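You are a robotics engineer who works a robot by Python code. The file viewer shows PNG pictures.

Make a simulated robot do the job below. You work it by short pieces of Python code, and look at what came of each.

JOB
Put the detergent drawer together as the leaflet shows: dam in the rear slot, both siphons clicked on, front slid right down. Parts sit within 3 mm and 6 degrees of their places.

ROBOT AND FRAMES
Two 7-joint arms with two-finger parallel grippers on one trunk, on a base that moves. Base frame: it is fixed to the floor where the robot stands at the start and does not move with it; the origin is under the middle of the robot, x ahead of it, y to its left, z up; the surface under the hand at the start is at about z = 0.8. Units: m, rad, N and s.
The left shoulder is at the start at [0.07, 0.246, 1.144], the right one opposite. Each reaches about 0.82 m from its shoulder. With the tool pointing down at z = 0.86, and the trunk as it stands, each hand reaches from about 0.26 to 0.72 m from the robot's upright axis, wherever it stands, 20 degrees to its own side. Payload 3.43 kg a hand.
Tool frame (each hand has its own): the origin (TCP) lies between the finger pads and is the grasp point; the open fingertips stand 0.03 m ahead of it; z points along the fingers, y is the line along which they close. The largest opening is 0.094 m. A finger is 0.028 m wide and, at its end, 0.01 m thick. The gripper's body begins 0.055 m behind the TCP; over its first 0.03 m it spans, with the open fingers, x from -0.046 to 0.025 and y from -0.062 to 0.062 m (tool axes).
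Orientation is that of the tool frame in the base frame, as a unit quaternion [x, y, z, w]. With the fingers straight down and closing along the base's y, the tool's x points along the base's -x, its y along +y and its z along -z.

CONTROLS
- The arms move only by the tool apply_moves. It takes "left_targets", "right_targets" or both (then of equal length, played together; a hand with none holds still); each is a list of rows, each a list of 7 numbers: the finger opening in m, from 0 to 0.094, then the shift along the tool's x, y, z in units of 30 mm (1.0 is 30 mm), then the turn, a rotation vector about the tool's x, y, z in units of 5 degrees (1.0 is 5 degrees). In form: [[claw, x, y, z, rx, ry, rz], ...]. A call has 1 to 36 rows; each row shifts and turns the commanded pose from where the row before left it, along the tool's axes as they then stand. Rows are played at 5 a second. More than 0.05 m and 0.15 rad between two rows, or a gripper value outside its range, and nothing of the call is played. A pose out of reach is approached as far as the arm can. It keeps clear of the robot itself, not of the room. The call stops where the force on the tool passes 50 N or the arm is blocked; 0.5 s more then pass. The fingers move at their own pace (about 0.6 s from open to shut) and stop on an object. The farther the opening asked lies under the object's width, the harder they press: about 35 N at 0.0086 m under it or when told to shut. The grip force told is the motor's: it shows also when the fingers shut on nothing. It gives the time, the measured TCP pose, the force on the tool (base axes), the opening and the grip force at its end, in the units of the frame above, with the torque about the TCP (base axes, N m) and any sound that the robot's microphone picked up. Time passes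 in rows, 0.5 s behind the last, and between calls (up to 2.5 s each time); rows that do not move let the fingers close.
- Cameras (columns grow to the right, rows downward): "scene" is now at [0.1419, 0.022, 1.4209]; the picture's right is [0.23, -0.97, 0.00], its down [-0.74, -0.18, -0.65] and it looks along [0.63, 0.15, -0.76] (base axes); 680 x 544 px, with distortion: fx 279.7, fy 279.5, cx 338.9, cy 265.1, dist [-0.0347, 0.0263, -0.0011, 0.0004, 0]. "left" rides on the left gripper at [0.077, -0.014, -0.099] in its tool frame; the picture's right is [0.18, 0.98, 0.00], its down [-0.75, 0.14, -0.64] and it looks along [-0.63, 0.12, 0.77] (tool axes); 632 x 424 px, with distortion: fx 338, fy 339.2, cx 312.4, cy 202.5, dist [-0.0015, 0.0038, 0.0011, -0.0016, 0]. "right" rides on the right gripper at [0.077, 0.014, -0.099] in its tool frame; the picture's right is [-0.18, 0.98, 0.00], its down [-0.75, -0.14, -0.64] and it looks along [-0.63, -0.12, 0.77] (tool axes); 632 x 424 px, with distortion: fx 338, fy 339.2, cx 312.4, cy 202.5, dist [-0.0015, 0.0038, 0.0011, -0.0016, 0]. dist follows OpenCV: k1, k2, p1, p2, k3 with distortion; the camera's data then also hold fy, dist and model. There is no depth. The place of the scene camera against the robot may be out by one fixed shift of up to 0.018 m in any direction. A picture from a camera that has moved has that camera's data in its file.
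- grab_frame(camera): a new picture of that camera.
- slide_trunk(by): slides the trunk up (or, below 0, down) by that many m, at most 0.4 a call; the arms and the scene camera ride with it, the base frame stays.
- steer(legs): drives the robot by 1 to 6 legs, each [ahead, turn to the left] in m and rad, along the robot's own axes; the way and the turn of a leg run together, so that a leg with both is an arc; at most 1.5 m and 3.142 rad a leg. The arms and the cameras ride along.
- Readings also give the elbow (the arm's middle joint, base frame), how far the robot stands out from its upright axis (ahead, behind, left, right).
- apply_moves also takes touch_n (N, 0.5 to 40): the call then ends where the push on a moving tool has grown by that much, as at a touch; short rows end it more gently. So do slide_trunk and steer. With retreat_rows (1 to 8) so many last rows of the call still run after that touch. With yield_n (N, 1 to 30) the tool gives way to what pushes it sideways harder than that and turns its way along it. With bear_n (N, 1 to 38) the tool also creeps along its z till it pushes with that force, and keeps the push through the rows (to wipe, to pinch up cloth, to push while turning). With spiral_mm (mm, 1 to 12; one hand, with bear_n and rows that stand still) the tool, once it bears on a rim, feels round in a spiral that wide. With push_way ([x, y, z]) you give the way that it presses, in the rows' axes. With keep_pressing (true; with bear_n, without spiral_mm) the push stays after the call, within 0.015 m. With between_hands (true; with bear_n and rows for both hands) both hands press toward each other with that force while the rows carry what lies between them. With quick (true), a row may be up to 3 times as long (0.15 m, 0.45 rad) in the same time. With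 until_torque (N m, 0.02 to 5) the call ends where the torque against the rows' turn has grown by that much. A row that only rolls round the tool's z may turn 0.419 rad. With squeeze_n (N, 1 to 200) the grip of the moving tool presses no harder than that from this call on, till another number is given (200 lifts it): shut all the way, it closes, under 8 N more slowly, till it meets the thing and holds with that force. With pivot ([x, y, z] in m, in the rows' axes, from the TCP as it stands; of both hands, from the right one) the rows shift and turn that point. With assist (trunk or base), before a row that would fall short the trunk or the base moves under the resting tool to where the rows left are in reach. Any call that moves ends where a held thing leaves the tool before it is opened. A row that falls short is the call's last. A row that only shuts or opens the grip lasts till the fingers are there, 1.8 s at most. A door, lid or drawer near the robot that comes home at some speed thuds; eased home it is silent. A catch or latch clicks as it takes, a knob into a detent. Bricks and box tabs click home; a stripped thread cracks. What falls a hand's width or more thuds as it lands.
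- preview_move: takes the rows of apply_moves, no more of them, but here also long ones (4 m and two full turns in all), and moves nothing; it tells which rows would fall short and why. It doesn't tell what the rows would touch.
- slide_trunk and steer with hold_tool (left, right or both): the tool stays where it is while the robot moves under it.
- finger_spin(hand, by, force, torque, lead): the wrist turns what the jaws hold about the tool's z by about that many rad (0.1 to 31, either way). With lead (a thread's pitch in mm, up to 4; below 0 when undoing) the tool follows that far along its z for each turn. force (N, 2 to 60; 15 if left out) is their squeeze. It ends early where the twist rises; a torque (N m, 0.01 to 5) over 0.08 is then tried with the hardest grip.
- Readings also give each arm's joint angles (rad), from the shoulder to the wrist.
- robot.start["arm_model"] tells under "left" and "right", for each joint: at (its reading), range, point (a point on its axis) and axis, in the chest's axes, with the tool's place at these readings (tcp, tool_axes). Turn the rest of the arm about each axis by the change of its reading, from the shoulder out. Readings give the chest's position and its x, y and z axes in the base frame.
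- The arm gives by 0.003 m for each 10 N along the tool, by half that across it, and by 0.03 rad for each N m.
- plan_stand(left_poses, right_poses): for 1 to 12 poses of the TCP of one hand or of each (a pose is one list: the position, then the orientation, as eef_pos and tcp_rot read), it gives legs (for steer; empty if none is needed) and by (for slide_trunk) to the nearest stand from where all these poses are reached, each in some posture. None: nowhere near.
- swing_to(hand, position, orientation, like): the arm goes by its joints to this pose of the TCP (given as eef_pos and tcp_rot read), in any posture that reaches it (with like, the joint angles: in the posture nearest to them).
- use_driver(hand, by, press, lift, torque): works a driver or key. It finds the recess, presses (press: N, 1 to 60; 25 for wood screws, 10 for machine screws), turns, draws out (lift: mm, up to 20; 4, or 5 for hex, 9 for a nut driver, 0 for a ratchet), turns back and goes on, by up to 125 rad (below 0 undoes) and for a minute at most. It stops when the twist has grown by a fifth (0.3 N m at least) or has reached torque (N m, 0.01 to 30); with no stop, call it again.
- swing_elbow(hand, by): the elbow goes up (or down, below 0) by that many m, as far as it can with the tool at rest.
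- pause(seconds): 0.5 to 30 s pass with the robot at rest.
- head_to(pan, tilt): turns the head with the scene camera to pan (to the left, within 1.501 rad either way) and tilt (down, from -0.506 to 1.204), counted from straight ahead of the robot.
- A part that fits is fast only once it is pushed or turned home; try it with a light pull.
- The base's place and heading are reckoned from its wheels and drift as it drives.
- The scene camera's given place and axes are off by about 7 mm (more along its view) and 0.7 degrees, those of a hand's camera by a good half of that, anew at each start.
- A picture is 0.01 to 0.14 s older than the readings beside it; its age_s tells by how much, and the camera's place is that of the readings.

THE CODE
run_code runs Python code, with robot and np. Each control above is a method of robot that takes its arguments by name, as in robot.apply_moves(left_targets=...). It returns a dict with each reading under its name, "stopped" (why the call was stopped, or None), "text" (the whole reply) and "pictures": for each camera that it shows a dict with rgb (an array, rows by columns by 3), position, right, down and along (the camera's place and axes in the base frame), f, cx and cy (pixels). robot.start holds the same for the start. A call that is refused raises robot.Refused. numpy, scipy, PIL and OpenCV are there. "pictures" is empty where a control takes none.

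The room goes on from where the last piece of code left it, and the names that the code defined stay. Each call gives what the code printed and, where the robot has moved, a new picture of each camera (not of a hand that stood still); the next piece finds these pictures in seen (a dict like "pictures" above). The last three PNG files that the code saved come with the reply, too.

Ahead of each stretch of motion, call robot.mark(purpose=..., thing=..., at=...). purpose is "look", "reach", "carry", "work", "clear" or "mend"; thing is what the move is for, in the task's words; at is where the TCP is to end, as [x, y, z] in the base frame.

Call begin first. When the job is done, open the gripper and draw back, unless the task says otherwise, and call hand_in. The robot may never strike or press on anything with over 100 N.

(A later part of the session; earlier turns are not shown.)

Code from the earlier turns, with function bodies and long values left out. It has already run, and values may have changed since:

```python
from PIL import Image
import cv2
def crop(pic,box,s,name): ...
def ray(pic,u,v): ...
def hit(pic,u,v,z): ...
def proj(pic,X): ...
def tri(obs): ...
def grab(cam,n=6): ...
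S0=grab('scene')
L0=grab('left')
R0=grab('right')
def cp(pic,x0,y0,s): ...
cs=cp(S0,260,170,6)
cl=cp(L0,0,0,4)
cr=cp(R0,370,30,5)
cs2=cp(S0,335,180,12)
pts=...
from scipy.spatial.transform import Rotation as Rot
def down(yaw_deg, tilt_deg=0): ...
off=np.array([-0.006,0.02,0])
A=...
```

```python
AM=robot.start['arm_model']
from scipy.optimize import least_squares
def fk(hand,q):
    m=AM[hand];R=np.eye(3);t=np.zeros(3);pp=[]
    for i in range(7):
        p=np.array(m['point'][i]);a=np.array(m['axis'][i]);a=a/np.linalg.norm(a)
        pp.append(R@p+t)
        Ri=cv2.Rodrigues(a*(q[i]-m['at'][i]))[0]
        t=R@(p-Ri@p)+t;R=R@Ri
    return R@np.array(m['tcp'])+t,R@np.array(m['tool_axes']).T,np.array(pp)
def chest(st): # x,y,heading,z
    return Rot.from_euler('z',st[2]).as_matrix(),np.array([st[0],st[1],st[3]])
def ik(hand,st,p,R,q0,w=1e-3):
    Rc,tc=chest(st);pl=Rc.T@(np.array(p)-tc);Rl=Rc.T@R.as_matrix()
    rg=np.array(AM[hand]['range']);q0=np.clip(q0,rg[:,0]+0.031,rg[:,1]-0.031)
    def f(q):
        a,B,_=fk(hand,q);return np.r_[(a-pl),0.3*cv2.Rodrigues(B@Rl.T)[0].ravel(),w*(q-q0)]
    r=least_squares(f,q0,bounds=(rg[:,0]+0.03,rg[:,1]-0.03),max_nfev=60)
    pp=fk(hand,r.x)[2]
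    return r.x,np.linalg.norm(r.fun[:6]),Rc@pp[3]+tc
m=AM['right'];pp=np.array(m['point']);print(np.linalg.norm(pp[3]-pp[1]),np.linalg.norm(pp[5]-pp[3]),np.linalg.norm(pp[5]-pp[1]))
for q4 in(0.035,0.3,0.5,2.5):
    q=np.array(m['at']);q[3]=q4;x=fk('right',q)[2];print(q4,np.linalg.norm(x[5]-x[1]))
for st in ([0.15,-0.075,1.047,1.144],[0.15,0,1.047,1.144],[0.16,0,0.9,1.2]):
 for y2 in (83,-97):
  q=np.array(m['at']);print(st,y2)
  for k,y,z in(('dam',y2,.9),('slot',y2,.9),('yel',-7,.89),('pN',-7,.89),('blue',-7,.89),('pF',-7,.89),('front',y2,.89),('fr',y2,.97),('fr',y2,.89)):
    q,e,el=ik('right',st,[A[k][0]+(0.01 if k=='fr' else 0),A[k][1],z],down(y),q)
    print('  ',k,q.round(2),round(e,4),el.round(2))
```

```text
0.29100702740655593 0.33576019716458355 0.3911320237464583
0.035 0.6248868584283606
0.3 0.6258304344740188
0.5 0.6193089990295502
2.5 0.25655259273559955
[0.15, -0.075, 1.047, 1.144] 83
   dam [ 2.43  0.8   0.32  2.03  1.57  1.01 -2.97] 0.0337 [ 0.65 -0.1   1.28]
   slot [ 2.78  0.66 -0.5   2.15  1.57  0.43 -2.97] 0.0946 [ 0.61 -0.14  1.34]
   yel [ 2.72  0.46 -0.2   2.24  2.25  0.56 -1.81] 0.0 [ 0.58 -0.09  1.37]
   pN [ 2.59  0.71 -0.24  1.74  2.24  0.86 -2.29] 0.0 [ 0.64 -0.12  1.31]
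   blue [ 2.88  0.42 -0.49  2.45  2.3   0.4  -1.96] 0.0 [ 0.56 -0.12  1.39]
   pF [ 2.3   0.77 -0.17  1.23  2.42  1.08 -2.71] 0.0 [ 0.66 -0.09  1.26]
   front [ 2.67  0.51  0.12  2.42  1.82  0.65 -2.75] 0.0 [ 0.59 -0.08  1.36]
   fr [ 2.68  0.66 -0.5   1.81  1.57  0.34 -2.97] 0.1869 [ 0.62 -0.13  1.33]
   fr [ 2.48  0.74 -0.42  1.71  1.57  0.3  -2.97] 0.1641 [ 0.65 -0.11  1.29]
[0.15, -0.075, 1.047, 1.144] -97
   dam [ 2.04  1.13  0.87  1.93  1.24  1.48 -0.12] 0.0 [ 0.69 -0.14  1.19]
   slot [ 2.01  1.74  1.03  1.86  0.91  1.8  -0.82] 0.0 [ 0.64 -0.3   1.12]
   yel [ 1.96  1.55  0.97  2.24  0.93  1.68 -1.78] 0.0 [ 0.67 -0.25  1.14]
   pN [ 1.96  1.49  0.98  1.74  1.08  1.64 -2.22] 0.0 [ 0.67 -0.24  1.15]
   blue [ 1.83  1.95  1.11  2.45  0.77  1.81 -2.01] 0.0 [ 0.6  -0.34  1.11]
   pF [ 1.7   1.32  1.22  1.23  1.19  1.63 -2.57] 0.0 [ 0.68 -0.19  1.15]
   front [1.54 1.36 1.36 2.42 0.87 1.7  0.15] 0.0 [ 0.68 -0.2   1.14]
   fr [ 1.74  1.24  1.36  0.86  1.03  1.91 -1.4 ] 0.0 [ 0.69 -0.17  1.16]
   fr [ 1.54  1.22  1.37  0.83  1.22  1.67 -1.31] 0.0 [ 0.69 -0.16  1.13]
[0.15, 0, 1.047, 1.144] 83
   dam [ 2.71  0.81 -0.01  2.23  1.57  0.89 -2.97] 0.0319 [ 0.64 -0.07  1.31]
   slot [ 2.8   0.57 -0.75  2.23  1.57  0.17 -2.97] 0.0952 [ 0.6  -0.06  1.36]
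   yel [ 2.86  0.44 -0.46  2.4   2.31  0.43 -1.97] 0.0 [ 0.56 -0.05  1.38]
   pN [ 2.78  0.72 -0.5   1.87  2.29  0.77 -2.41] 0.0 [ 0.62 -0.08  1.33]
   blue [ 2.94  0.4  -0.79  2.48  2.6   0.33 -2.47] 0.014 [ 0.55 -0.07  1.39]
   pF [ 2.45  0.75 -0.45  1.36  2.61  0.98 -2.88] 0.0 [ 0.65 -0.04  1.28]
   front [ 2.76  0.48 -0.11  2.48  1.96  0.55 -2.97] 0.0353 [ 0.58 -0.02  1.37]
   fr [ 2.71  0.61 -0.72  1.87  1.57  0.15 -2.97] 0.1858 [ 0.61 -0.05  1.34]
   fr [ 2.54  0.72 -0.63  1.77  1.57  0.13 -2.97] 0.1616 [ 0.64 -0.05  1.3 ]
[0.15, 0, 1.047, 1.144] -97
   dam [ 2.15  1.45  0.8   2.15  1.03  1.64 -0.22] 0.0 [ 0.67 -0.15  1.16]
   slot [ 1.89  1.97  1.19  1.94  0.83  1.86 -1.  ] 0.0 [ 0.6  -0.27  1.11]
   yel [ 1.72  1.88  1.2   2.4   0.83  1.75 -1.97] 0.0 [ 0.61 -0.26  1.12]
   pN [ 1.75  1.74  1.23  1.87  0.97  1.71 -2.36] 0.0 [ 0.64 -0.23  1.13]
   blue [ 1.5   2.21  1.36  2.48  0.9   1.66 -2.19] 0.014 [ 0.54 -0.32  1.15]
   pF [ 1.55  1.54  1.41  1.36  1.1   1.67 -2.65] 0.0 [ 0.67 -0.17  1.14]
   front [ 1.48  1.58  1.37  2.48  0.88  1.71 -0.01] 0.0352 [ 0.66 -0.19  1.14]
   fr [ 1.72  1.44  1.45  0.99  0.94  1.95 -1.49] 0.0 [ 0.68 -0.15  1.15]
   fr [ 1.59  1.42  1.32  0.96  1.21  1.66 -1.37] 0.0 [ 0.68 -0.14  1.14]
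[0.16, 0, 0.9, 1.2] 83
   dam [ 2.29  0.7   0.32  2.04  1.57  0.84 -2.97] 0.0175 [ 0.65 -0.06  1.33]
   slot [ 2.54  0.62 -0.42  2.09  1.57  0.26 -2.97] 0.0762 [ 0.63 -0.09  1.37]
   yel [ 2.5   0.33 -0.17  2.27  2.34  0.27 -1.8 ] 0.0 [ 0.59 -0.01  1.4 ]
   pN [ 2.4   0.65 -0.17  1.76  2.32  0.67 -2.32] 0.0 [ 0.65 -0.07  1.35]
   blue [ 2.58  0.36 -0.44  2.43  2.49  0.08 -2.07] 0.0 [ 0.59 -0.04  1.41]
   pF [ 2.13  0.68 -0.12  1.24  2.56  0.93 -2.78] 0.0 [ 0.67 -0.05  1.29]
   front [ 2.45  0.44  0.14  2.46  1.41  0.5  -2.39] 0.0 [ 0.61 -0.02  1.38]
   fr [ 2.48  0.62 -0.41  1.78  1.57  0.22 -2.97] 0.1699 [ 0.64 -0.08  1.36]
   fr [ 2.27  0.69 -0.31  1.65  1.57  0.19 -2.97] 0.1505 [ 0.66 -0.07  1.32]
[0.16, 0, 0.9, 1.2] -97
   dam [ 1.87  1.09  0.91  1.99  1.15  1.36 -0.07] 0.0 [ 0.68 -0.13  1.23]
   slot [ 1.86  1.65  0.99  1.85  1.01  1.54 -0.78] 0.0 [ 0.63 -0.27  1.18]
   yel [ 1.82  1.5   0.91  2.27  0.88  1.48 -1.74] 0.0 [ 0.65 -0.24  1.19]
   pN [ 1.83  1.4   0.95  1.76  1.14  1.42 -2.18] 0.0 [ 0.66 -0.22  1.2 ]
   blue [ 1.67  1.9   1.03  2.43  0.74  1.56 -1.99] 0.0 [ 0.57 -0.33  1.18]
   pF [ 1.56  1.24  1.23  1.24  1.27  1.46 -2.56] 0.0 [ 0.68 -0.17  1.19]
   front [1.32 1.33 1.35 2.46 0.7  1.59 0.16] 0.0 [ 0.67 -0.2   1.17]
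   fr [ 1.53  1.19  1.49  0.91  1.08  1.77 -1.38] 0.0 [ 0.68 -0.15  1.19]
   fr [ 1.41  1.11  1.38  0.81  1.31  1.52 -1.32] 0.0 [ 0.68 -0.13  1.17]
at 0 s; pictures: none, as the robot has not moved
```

```python
robot.mark(purpose="reach",thing="dam",at=[0.46,0.22,1.116])
r=robot.steer(legs=[[0.0,-0.40],[0.16,0.0]])
print(r['text'])
S1=grab('scene');L1=grab('left');R1=grab('right')
crop(S1,(0,0,680,544),2,'a.png');crop(L1,(0,0,632,424),2,'b.png')
```

```text
time_s: 3.1
left_eef_pos: [0.6322, -0.0104, 1.0722]
left_tcp_rot: [0.194, 0.981, 0.0, -0.001]
left_force: [0.3, -0.3, -0.4]
left_torque: [-0.02, 0.0, 0.0]
left_width: 0.0941
left_gripper_force: 0.0
left_joint angles: [2.953, 0.417, 0.264, 2.046, -0.166, -1.262, 0.82]
left_elbow: [0.4184, 0.2106, 1.4025]
right_eef_pos: [0.4757, -0.3319, 1.115]
right_tcp_rot: [0.194, 0.981, 0.0, -0.001]
right_force: [0.6, 0.2, -0.6]
right_torque: [0.01, -0.01, -0.02]
right_width: 0.0941
right_gripper_force: 0.0
right_joint angles: [2.478, 0.691, 1.079, 1.99, 1.695, 1.761, -2.599]
right_elbow: [0.2061, -0.5275, 1.3235]
trunk travel left (down, up): [-0.724, 0.116]
robot x, y, heading: [0.1472, -0.0619, -0.392]
stands out: [0.49, 0.272, 0.426, 0.485]
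chest position: [0.1501, -0.0609, 1.1435]
chest axes: [[0.9247, -0.3806, -0.0017], [0.3806, 0.9247, 0.0001], [0.0016, -0.0007, 1.0]]
head pan, tilt: [0.236, 0.866]
at 3 s; pictures: scene, right, left, a.png, b.png
```

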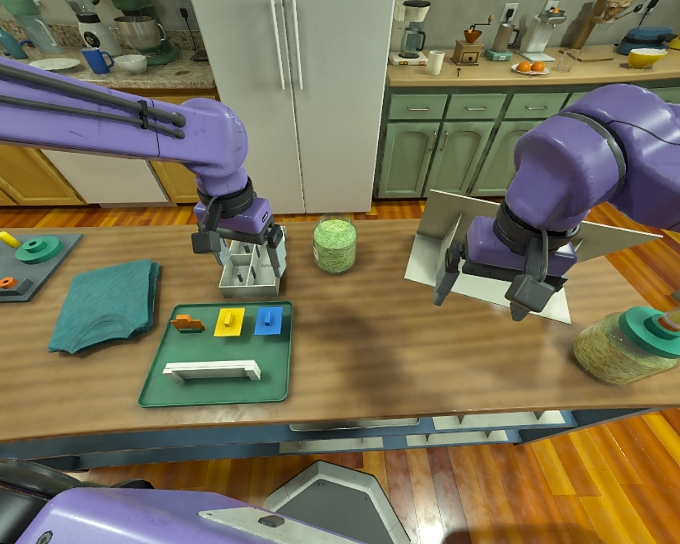

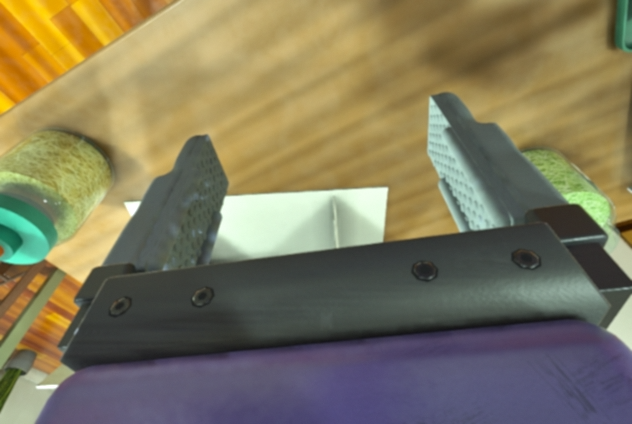

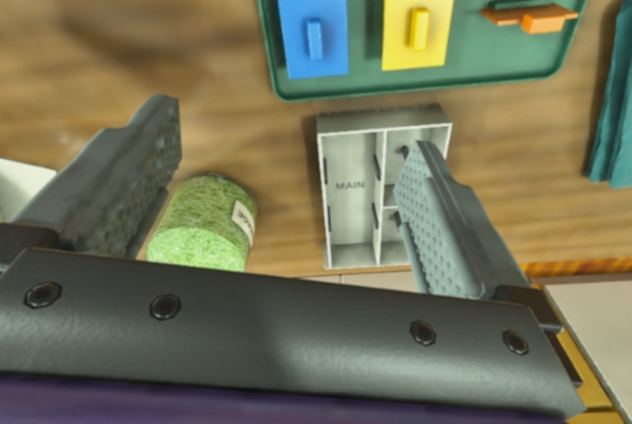

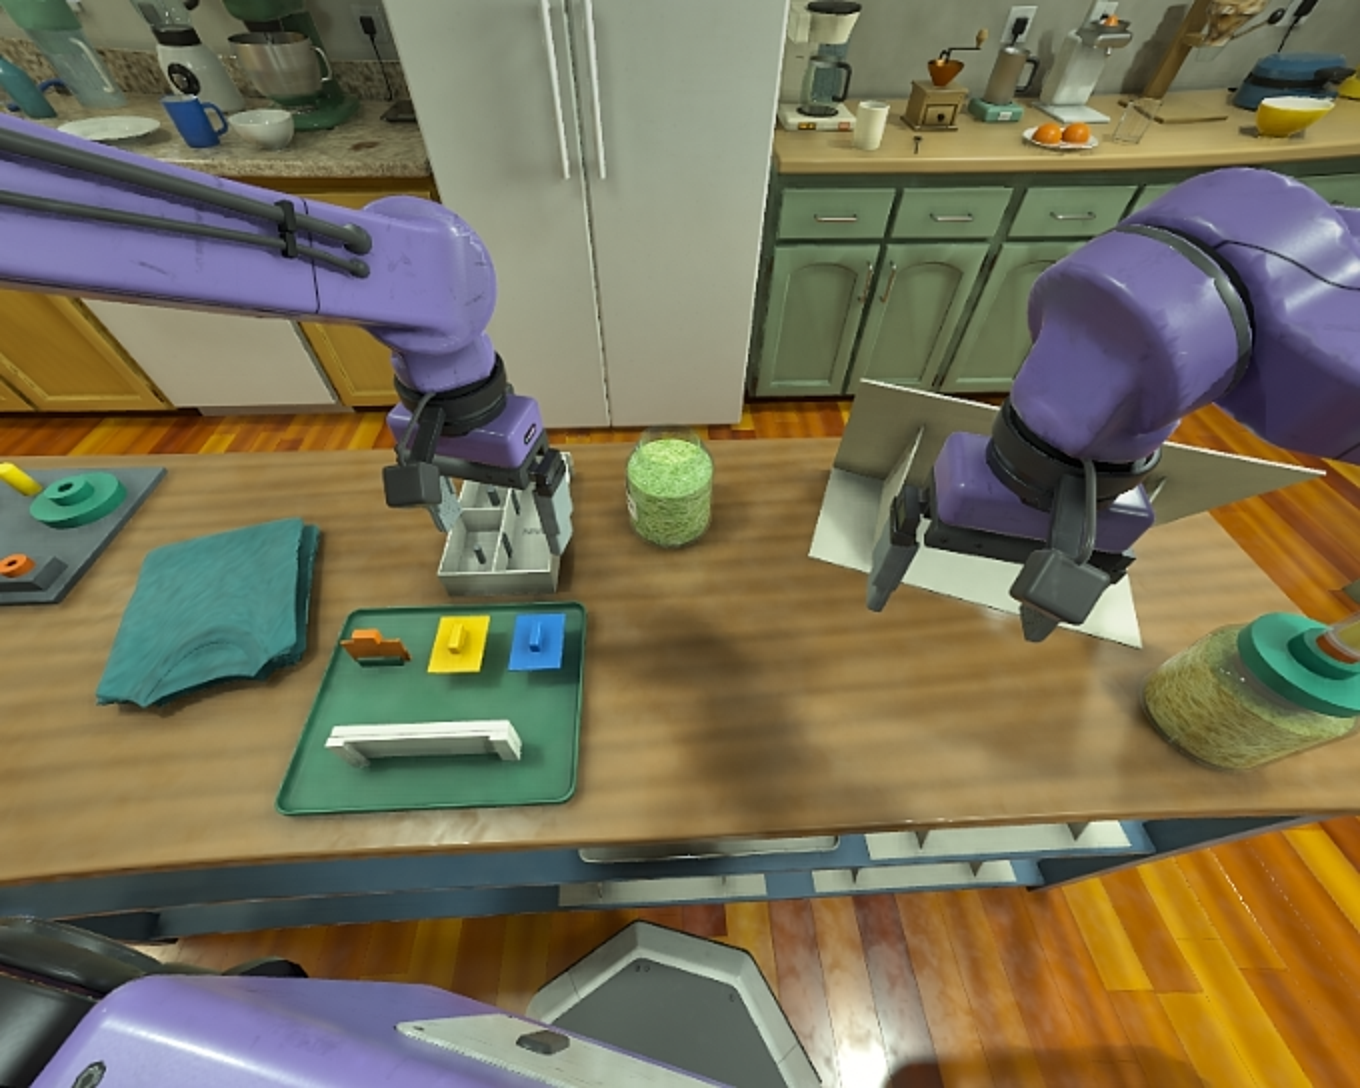

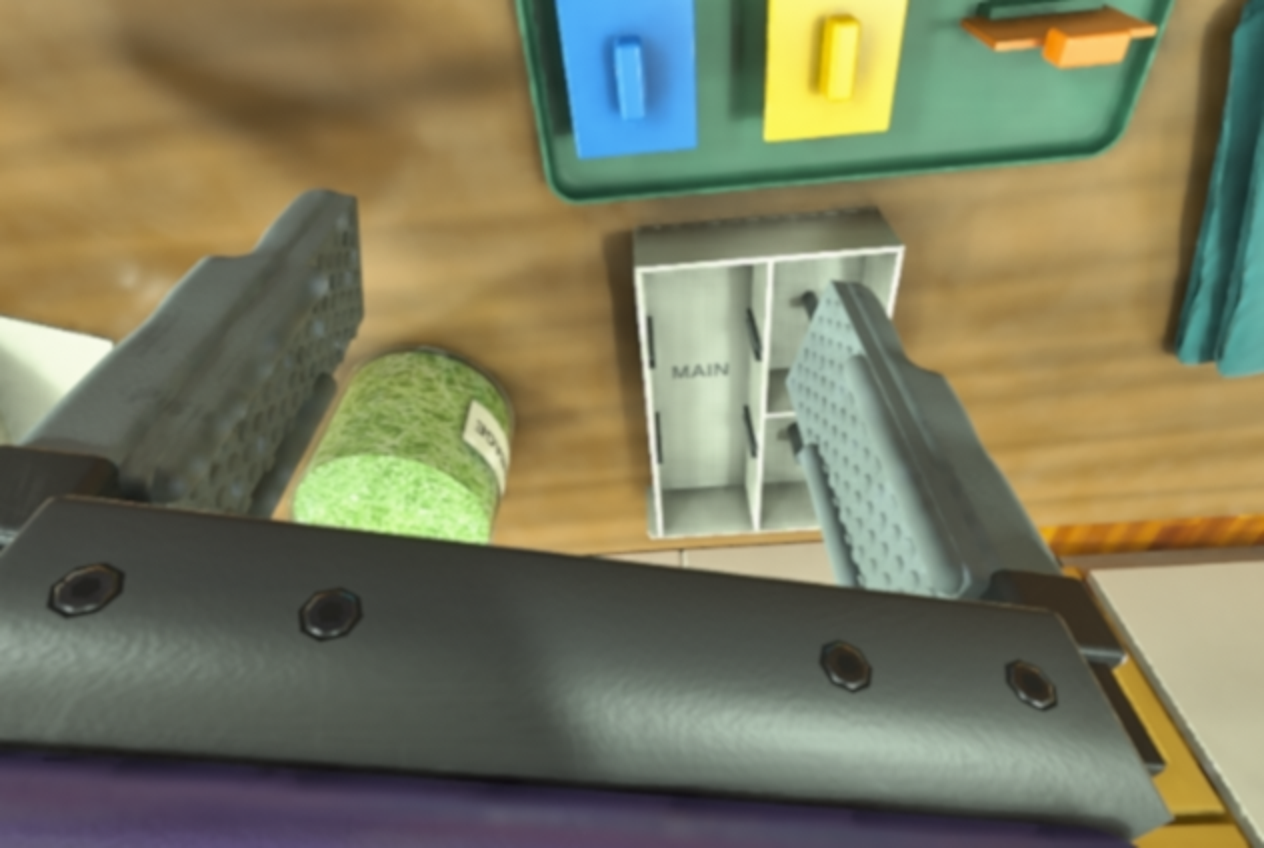

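```python
robot.mark(purpose="look",thing="leaflet",at=[0.476,-0.332,1.115])
r=robot.head_to(pan=-0.95,tilt=0.75)
S2=grab('scene');crop(S2,(0,0,680,544),2,'a.png')
print(S2['position'])
for n,c in dict(bl=(404,277),br=(571,323),bfl=(416,234),tabFR=(605,257),tabR=(650,305),tabN=(679,406),tabF=(290,220),tabF2=(100,226)).items(): print(n,hit(S1,*c,0.8).round(3))
for n,c in dict(fr=(370,212),cab=(380,198),cab2=(500,196),fr2=(280,214)).items(): print(n,hit(S1,*c,0.0).round(3))
print(tri([(S1,430,190),(S0,603,198)]))
```

```text
[ 0.218  -0.1796  1.4323]
bl [ 0.738 -0.351  0.8  ]
br [ 0.532 -0.719  0.8  ]
bfl [ 0.901 -0.442  0.8  ]
tabFR [ 0.716 -0.971  0.8  ]
tabR [ 0.549 -0.952  0.8  ]
tabN [ 0.335 -0.795  0.8  ]
tabF [ 1.032 -0.044  0.8  ]
tabF2 [1.102 0.587 0.8  ]
fr [ 1.988 -0.61   0.   ]
cab [ 2.155 -0.735  0.   ]
cab2 [ 2.028 -1.753  0.   ]
fr2 [2.075 0.097 0.   ]
(array([ 0.63802688, -0.31193899,  1.14448539]), [array([7., 8.]), array([-5.3, -8.9])])
at 5 s; pictures: scene, a.png
```

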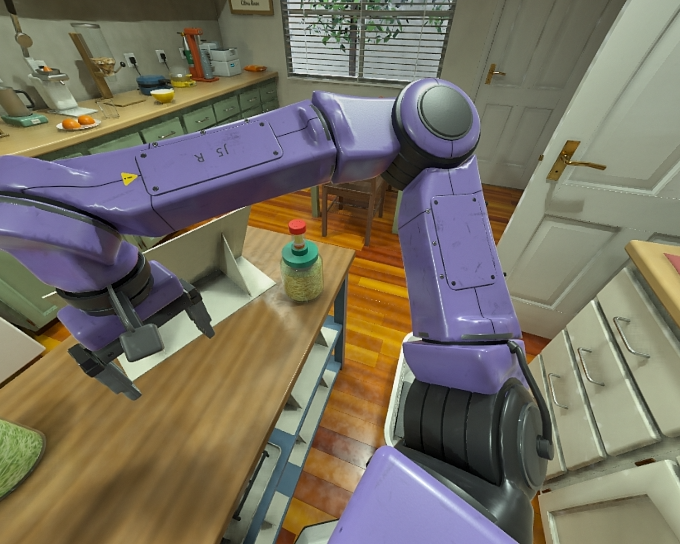

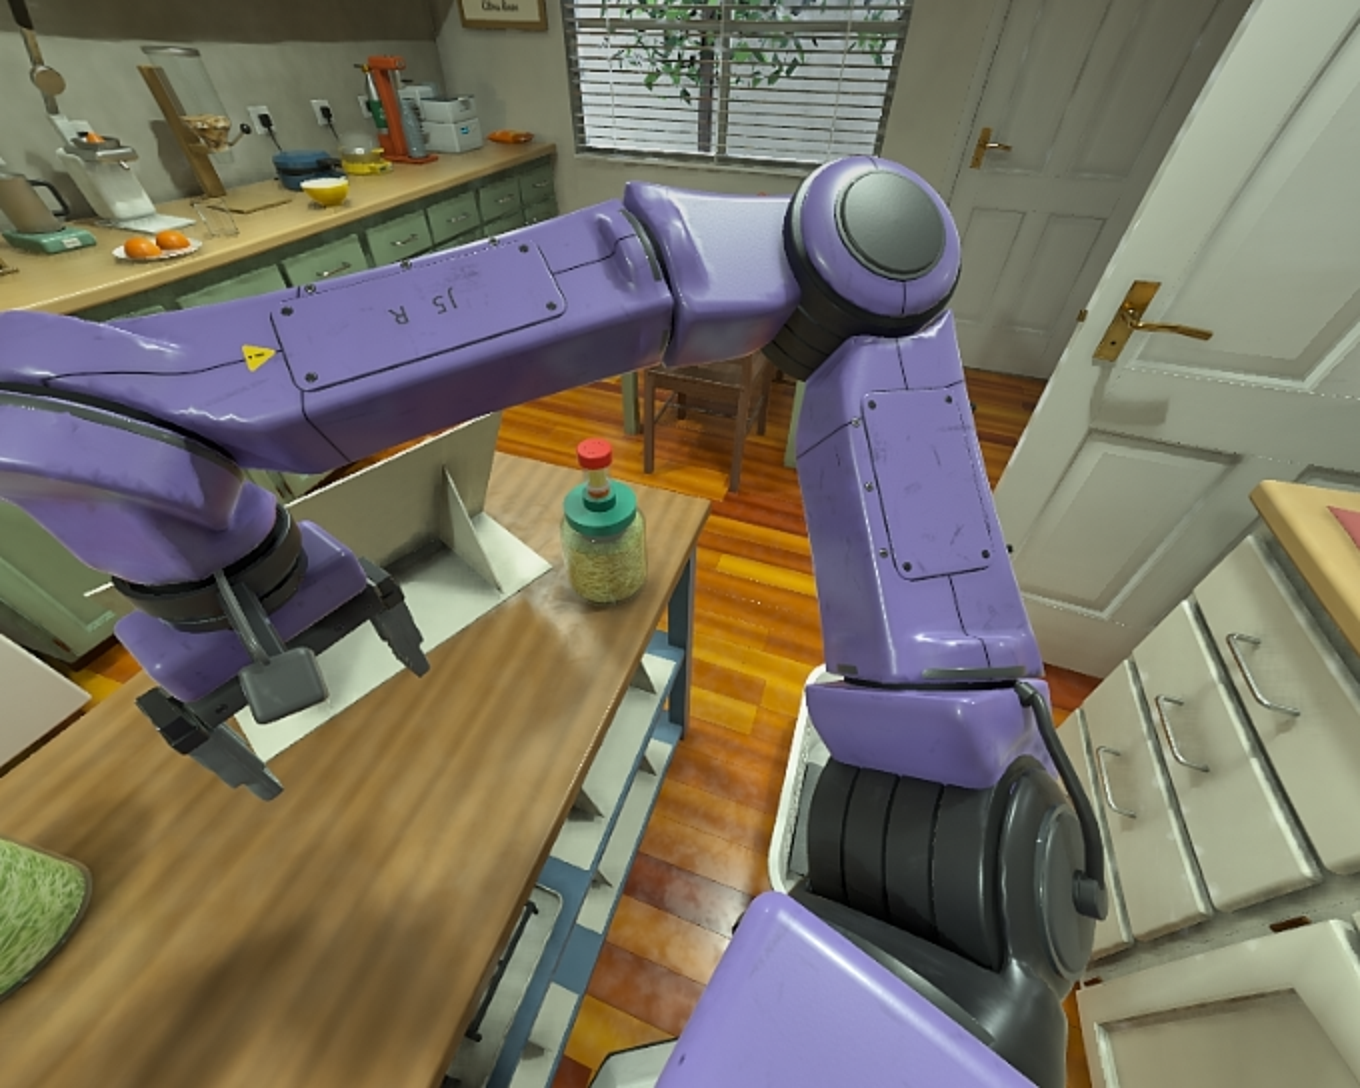

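```python
for n,c in dict(tabNR=(355,251),bask=(386,440),bask2=(405,338)).items(): print(n,[hit(S2,*c,z).round(2) for z in (0.8,0.3)])
for n,c in dict(door=(550,338),cab=(545,345),leg=(342,368),chair=(367,246)).items(): print(n,hit(S2,*c,0).round(2))
print(hit(S2,627,245,0.9))
robot.mark(purpose="look",thing="way round the table to the leaflet",at=[0.476,-0.332,1.115])
r=robot.head_to(pan=1.5,tilt=0.8)
S3=grab('scene');crop(S3,(0,0,680,544),2,'a.png')
print(S3['position'])
```

```text
tabNR [array([ 0.34, -0.92,  0.8 ]), array([ 0.43, -1.51,  0.3 ])]
bask [array([ 0.16, -0.36,  0.8 ]), array([ 0.12, -0.51,  0.3 ])]
bask2 [array([ 0.14, -0.61,  0.8 ]), array([ 0.08, -0.95,  0.3 ])]
door [-0.79 -1.35  0.  ]
cab [-0.75 -1.29  0.  ]
leg [ 0.37 -0.89  0.  ]
chair [ 0.4  -1.95  0.  ]
[-0.48368736 -1.02329762  0.9       ]
[0.2388 0.0083 1.4273]
at 7 s; pictures: scene, a.png
```

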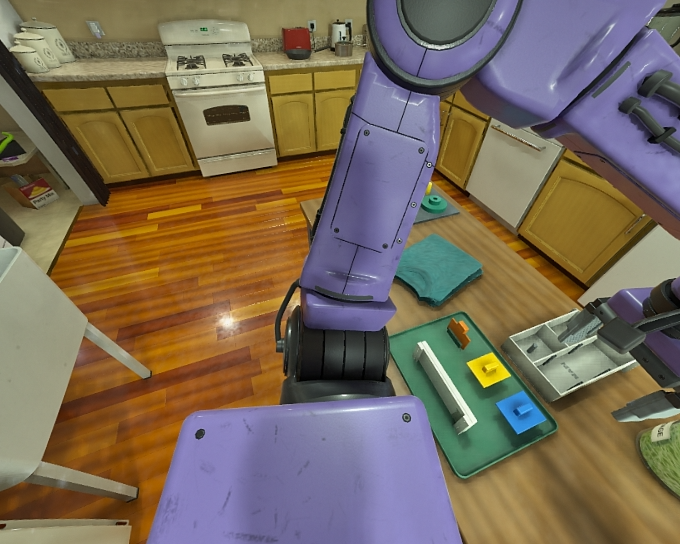

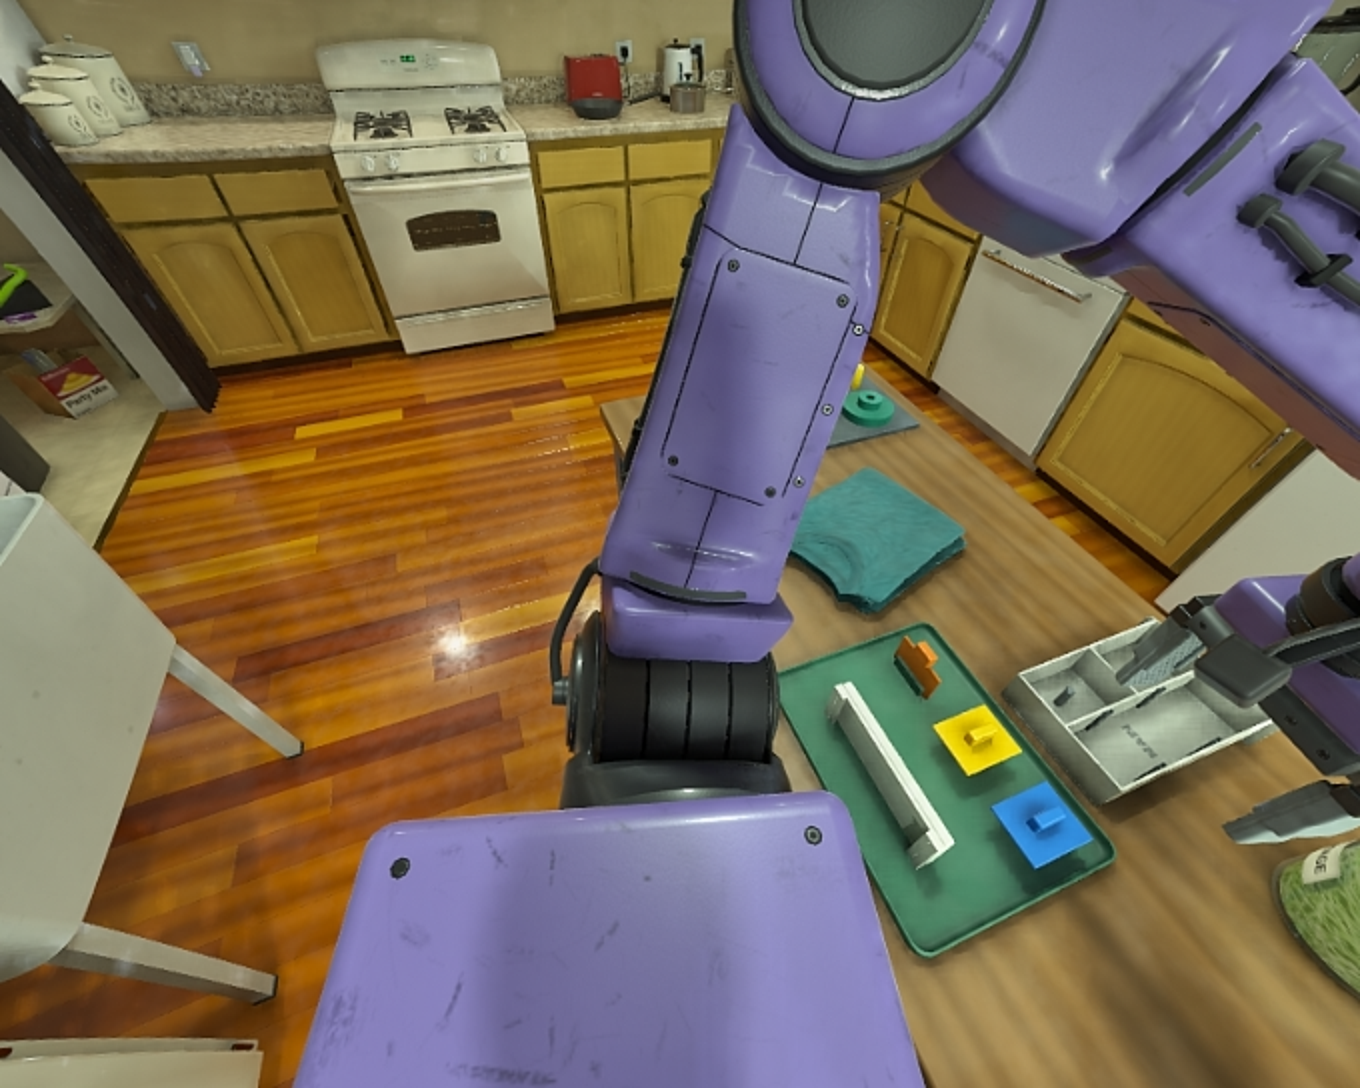

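```python
crop(S1,(390,170,680,340),4.5,'a.png');crop(S2,(20,190,310,400),4.5,'b.png');crop(R1,(0,150,420,424),3,'c.png')
```

```text
at 7 s; pictures: a.png, b.png, c.png
```

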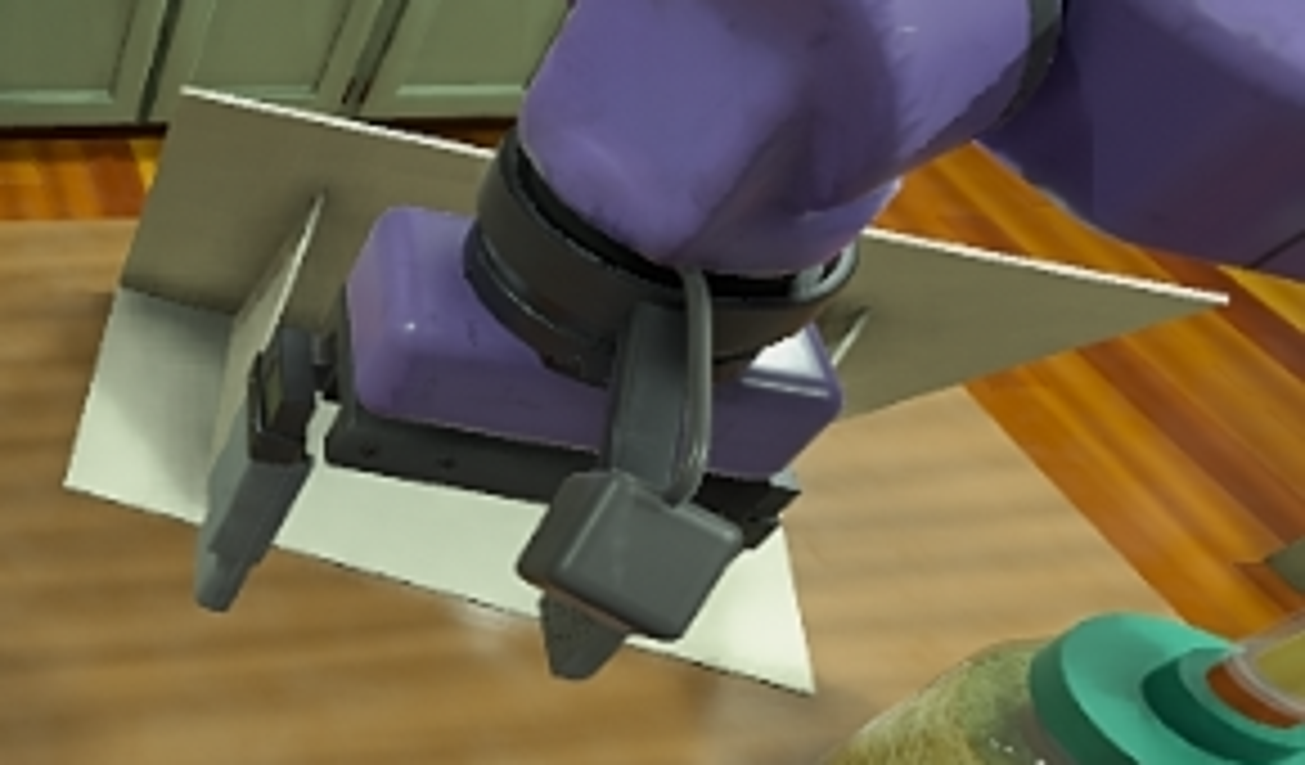

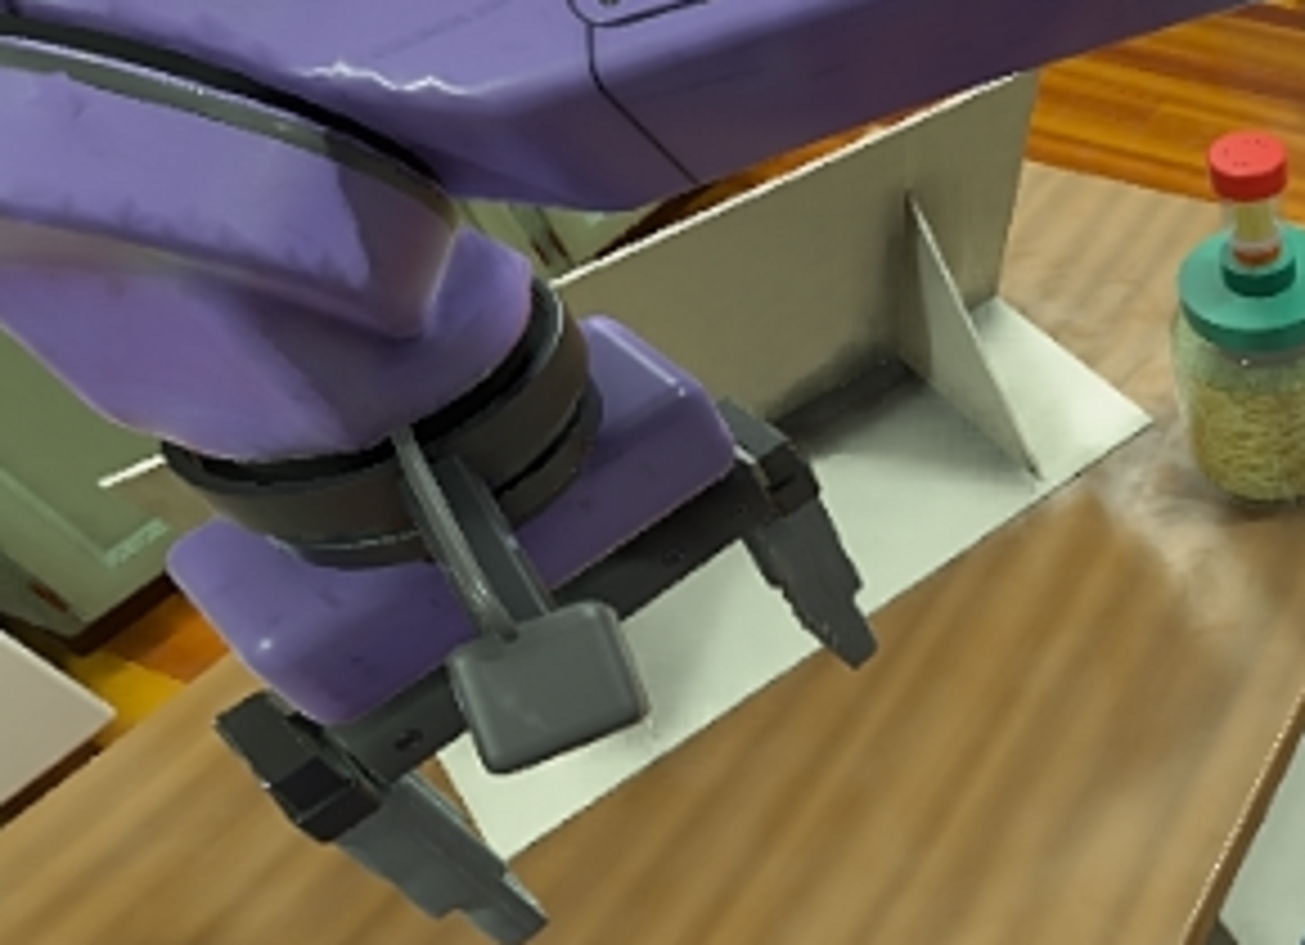

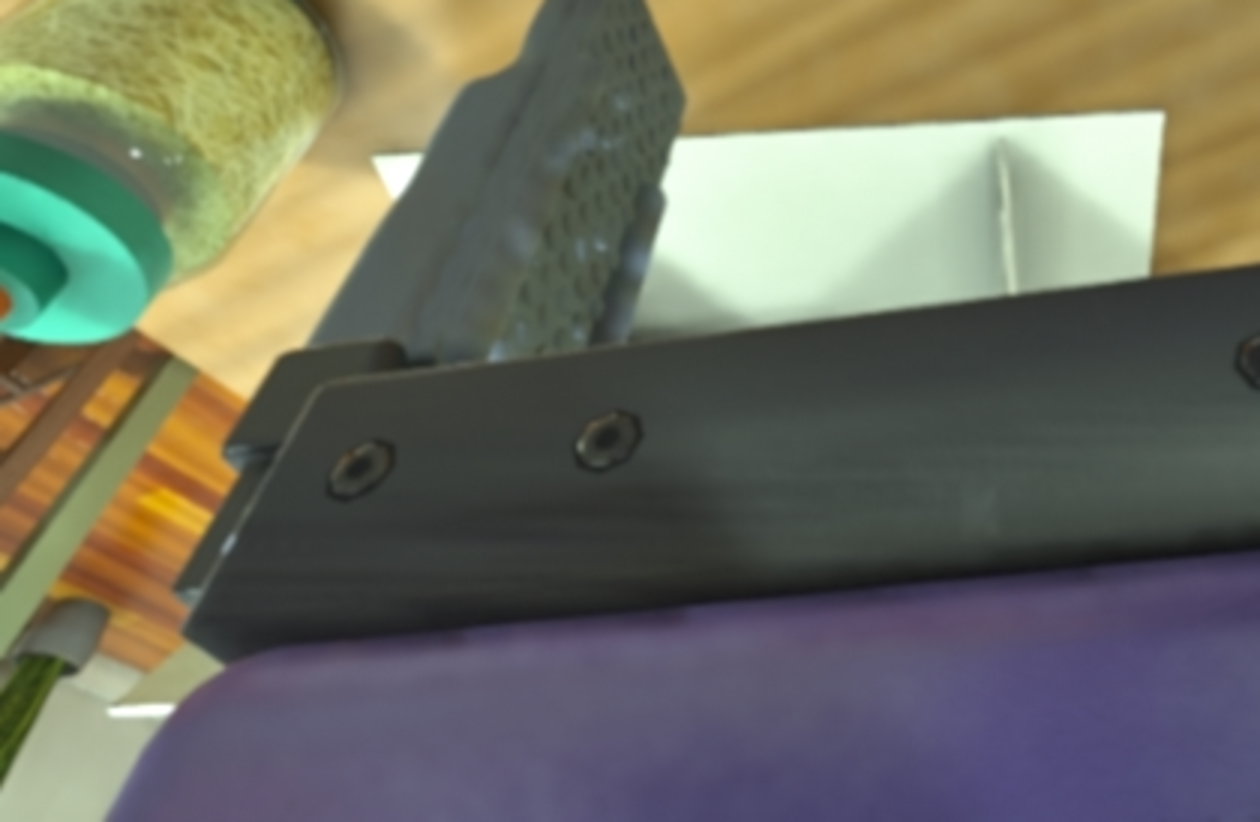

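```python
a=cp(S1,390,170,4.5);b=cp(S2,20,190,4.5);c=cp(R1,0,150,3);d=cp(S0,420,160,4.5)
for n,o in dict(TL=[a(182,90),b(100,484)],TR=[a(1228,298),c(108,712)],bL=[a(65,487),c(1164,112),d(580,600)],bR=[a(814,693),b(1152,420),c(373,157)],gus=[a(320,197),d(865,290)]).items():
    X,e=tri(o);print(n,X.round(3),e)
print(hit(*a(118,290),0.803),hit(*b(998,297),0.803))
bl=hit(*a(65,487),0.803);br=hit(*a(814,693),0.803);u=(br-bl)/np.linalg.norm(br-bl);print(bl,br,u)
for o,p0 in((a(182,90),bl),(a(1228,298),br),(b(100,484),bl),(c(108,712),br)):
    dd=ray(*o);t=((p0-o[0]['position'])@u)/(dd@u);print((o[0]['position']+t*dd).round(3))
```

```text
TL [ 0.725 -0.345  1.102] [array([ 0.6, -1.7]), array([1.4, 1.9])]
TR [ 0.568 -0.74   1.062] [array([-0.4, -0.4]), array([-0.7, -0.6])]
bL [ 0.627 -0.331  0.918] [array([16.2,  6.3]), array([  3.4, -15.5]), array([-10.3, -15.4])]
bR [ 0.518 -0.671  0.851] [array([ 0.3, -2.8]), array([0.7, 0.8]), array([-0.6, -2.5])]
gus [ 0.734 -0.448  1.016] [array([2.1, 0.9]), array([-2.3, -1.3])]
[ 0.89818283 -0.43942752  0.803     ] [ 0.71118166 -0.80779835  0.803     ]
[ 0.73314488 -0.34834587  0.803     ] [ 0.52975975 -0.71357442  0.803     ] [-0.48652079 -0.873669    0.        ]
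[ 0.649 -0.302  1.154]
[ 0.564 -0.733  1.066]
[ 0.734 -0.349  1.1  ]
[ 0.567 -0.734  1.064]
at 7 s; pictures: none, as the robot has not moved
```

```python
for z in (0.1,0.4,0.65,0.85): print(z,hit(S3,130,521,z).round(2),hit(S3,0,521,z).round(2),hit(S2,540,492,z).round(2),hit(S2,672,461,z).round(2))
print(hit(S3,150,377,0),hit(S3,137,497,0))
def T_of(r,h): return np.array(r[h+'_eef_pos']),Rot.from_quat(r[h+'_tcp_rot'])
p0,R0t=T_of(robot.start,'right')
camR=dict(position=R0t.inv().apply(R0['position']-p0),**{k:R0t.inv().apply(R0[k]) for k in('right','down','along')})
print(camR)
def vcam(p,R):
    c=dict(R0);c['position']=np.array(p)+R.apply(camR['position'])
    for k in('right','down','along'):c[k]=R.apply(camR[k])
    return c
board=np.array([[0.77,-0.37,1.07],[0.567,-0.735,1.07],[0.70,-0.81,0.803],[0.90,-0.44,0.803]])
st=[0.15,-0.062,1.0,1.24]
ims=[]
for p,yaw,tilt in(([0.91,-0.44,1.14],190,0),([0.95,-0.43,1.15],190,-12),([0.93,-0.46,1.15],180,-12),([0.94,-0.42,1.15],205,-10)):
    R=down(yaw,tilt);uv=proj(vcam(p,R),board)
    im=R0['rgb'].copy();cv2.polylines(im,[uv.astype(np.int32)],True,(255,0,0),2);ims.append(im)
    q=np.array(AM['right']['at'])
    for t in np.linspace(0,1,8)[1:]:
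        q,e,el=ik('right',st,np.array([0.472,0.211,1.21])*(1-t)+t*np.array(p),down(57+(yaw-360-57)*t,tilt*t),q)
    print(q.round(2),e,el.round(2))
Image.fromarray(np.vstack([np.hstack(ims[:2]),np.hstack(ims[2:])])).save('a.png')
```

```text
0.1 [-0.4   0.37  0.1 ] [-0.77  0.58  0.1 ] [-0.47 -0.53  0.1 ] [-0.99 -0.77  0.1 ]
0.4 [-0.25  0.29  0.4 ] [-0.54  0.45  0.4 ] [-0.32 -0.45  0.4 ] [-0.72 -0.64  0.4 ]
0.65 [-0.13  0.22  0.65] [-0.35  0.35  0.65] [-0.19 -0.39  0.65] [-0.49 -0.53  0.65]
0.85 [-0.04  0.17  0.85] [-0.2   0.26  0.85] [-0.08 -0.33  0.85] [-0.31 -0.44  0.85]
[-0.37659396  0.96211574  0.        ] [-0.42730659  0.46050712  0.        ]
{'position': array([ 0.076 ,  0.0137, -0.0992]), 'right': array([-0.1843,  0.9828,  0.0011]), 'down': array([-0.7523, -0.1403, -0.6437]), 'along': array([-0.6325, -0.1195,  0.7653])}
[ 2.    1.84  1.89  0.73 -0.08  2.52 -1.44] 1.3553879415729205e-05 [ 0.61 -0.33  1.23]
[ 2.31  1.81  1.8   0.72 -0.06  2.28 -1.29] 1.240999767178381e-05 [ 0.62 -0.32  1.22]
[ 2.27  1.87  1.89  0.78 -0.13  2.32 -1.19] 1.0394869601770805e-05 [ 0.61 -0.33  1.21]
[ 2.22  1.82  1.83  0.75 -0.02  2.37 -1.57] 1.1224941555659521e-05 [ 0.62 -0.33  1.22]
at 7 s; pictures: a.png
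```

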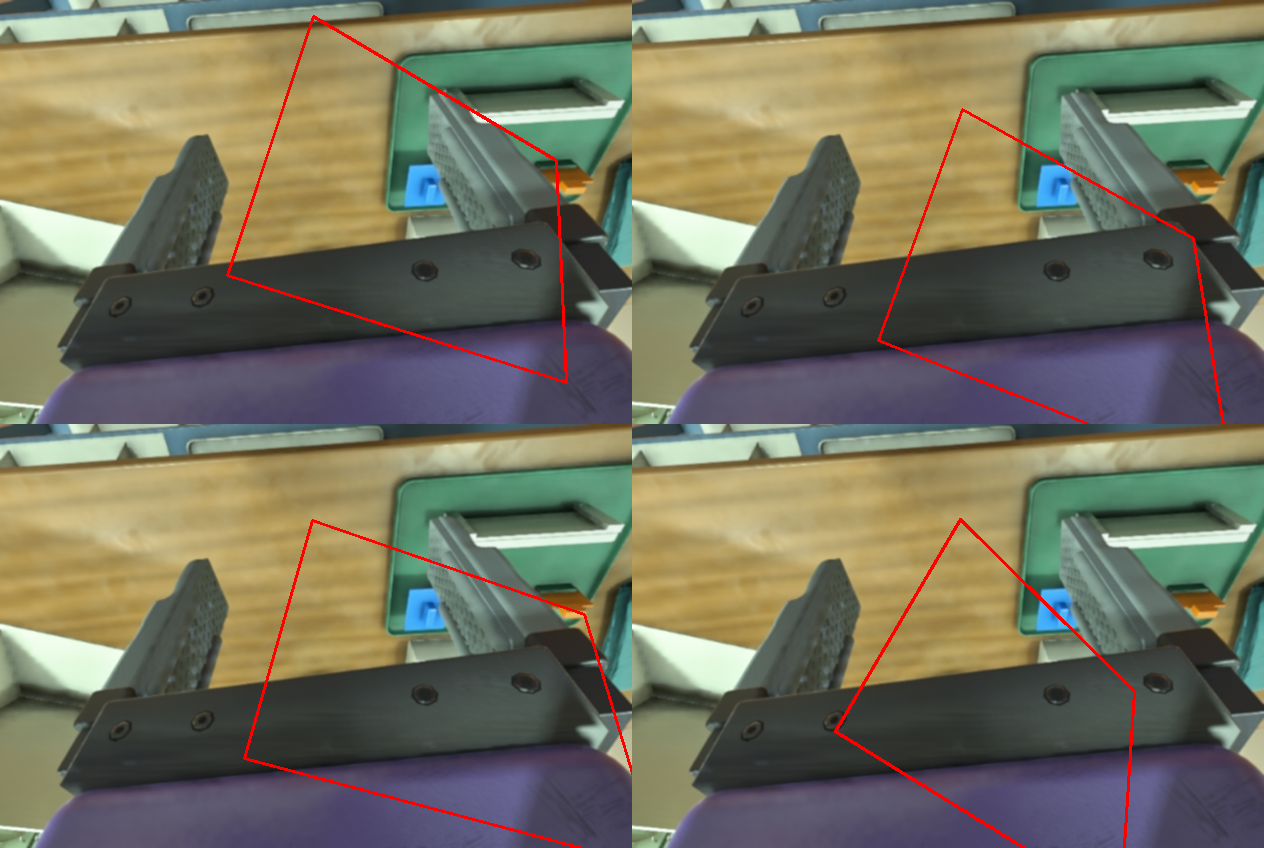

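```python
robot.mark(purpose="reach",thing="dam",at=[0.46,0.226,1.116])
r=robot.steer(legs=[[0.0,1.44]])
print(r['text'])
hd=r['robot x, y, heading'][2]
robot.mark(purpose="look",thing="detergent drawer",at=list(r['right_eef_pos']))
r=robot.head_to(pan=-hd+0.0,tilt=0.85)
S4=grab('scene');R4=grab('right');crop(S4,(0,0,680,544),2,'a.png');crop(R4,(0,0,632,424),2,'b.png')
print(S4['position'],r['right_eef_pos'],r['right_tcp_rot'],r['chest position'],r['chest axes'])
last=r
```

```text
time_s: 11.7
left_eef_pos: [0.1771, 0.4241, 1.0737]
left_tcp_rot: [-0.487, 0.873, 0.0, 0.0]
left_force: [-0.1, 0.6, 0.3]
left_torque: [0.03, 0.01, 0.02]
left_width: 0.0941
left_gripper_force: 0.1
left_joint angles: [2.955, 0.415, 0.264, 2.046, -0.164, -1.26, 0.819]
left_elbow: [-0.0753, 0.2525, 1.4057]
right_eef_pos: [0.4684, 0.2171, 1.1153]
right_tcp_rot: [-0.487, 0.874, -0.001, 0.0]
right_force: [-0.7, -0.4, -0.2]
right_torque: [0.0, 0.03, -0.04]
right_width: 0.0941
right_gripper_force: 0.1
right_joint angles: [2.477, 0.691, 1.079, 1.99, 1.695, 1.759, -2.599]
right_elbow: [0.6154, -0.0823, 1.3262]
trunk travel left (down, up): [-0.724, 0.116]
robot x, y, heading: [0.1477, -0.0603, 1.019]
stands out: [0.488, 0.272, 0.426, 0.485]
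chest position: [0.1483, -0.0606, 1.1447]
chest axes: [[0.5258, 0.8506, -0.0001], [-0.8506, 0.5258, 0.0002], [0.0002, 0.0, 1.0]]
head pan, tilt: [1.497, 0.799]
[ 0.27   -0.0186  1.4224] [0.4683, 0.2171, 1.1154] [-0.486, 0.874, -0.001, 0.0] [0.1482, -0.0605, 1.1447] [[0.5262, 0.8503, -0.0001], [-0.8503, 0.5262, 0.0], [0.0001, 0.0001, 1.0]]
at 14 s; pictures: scene, right, left, a.png, b.png
```

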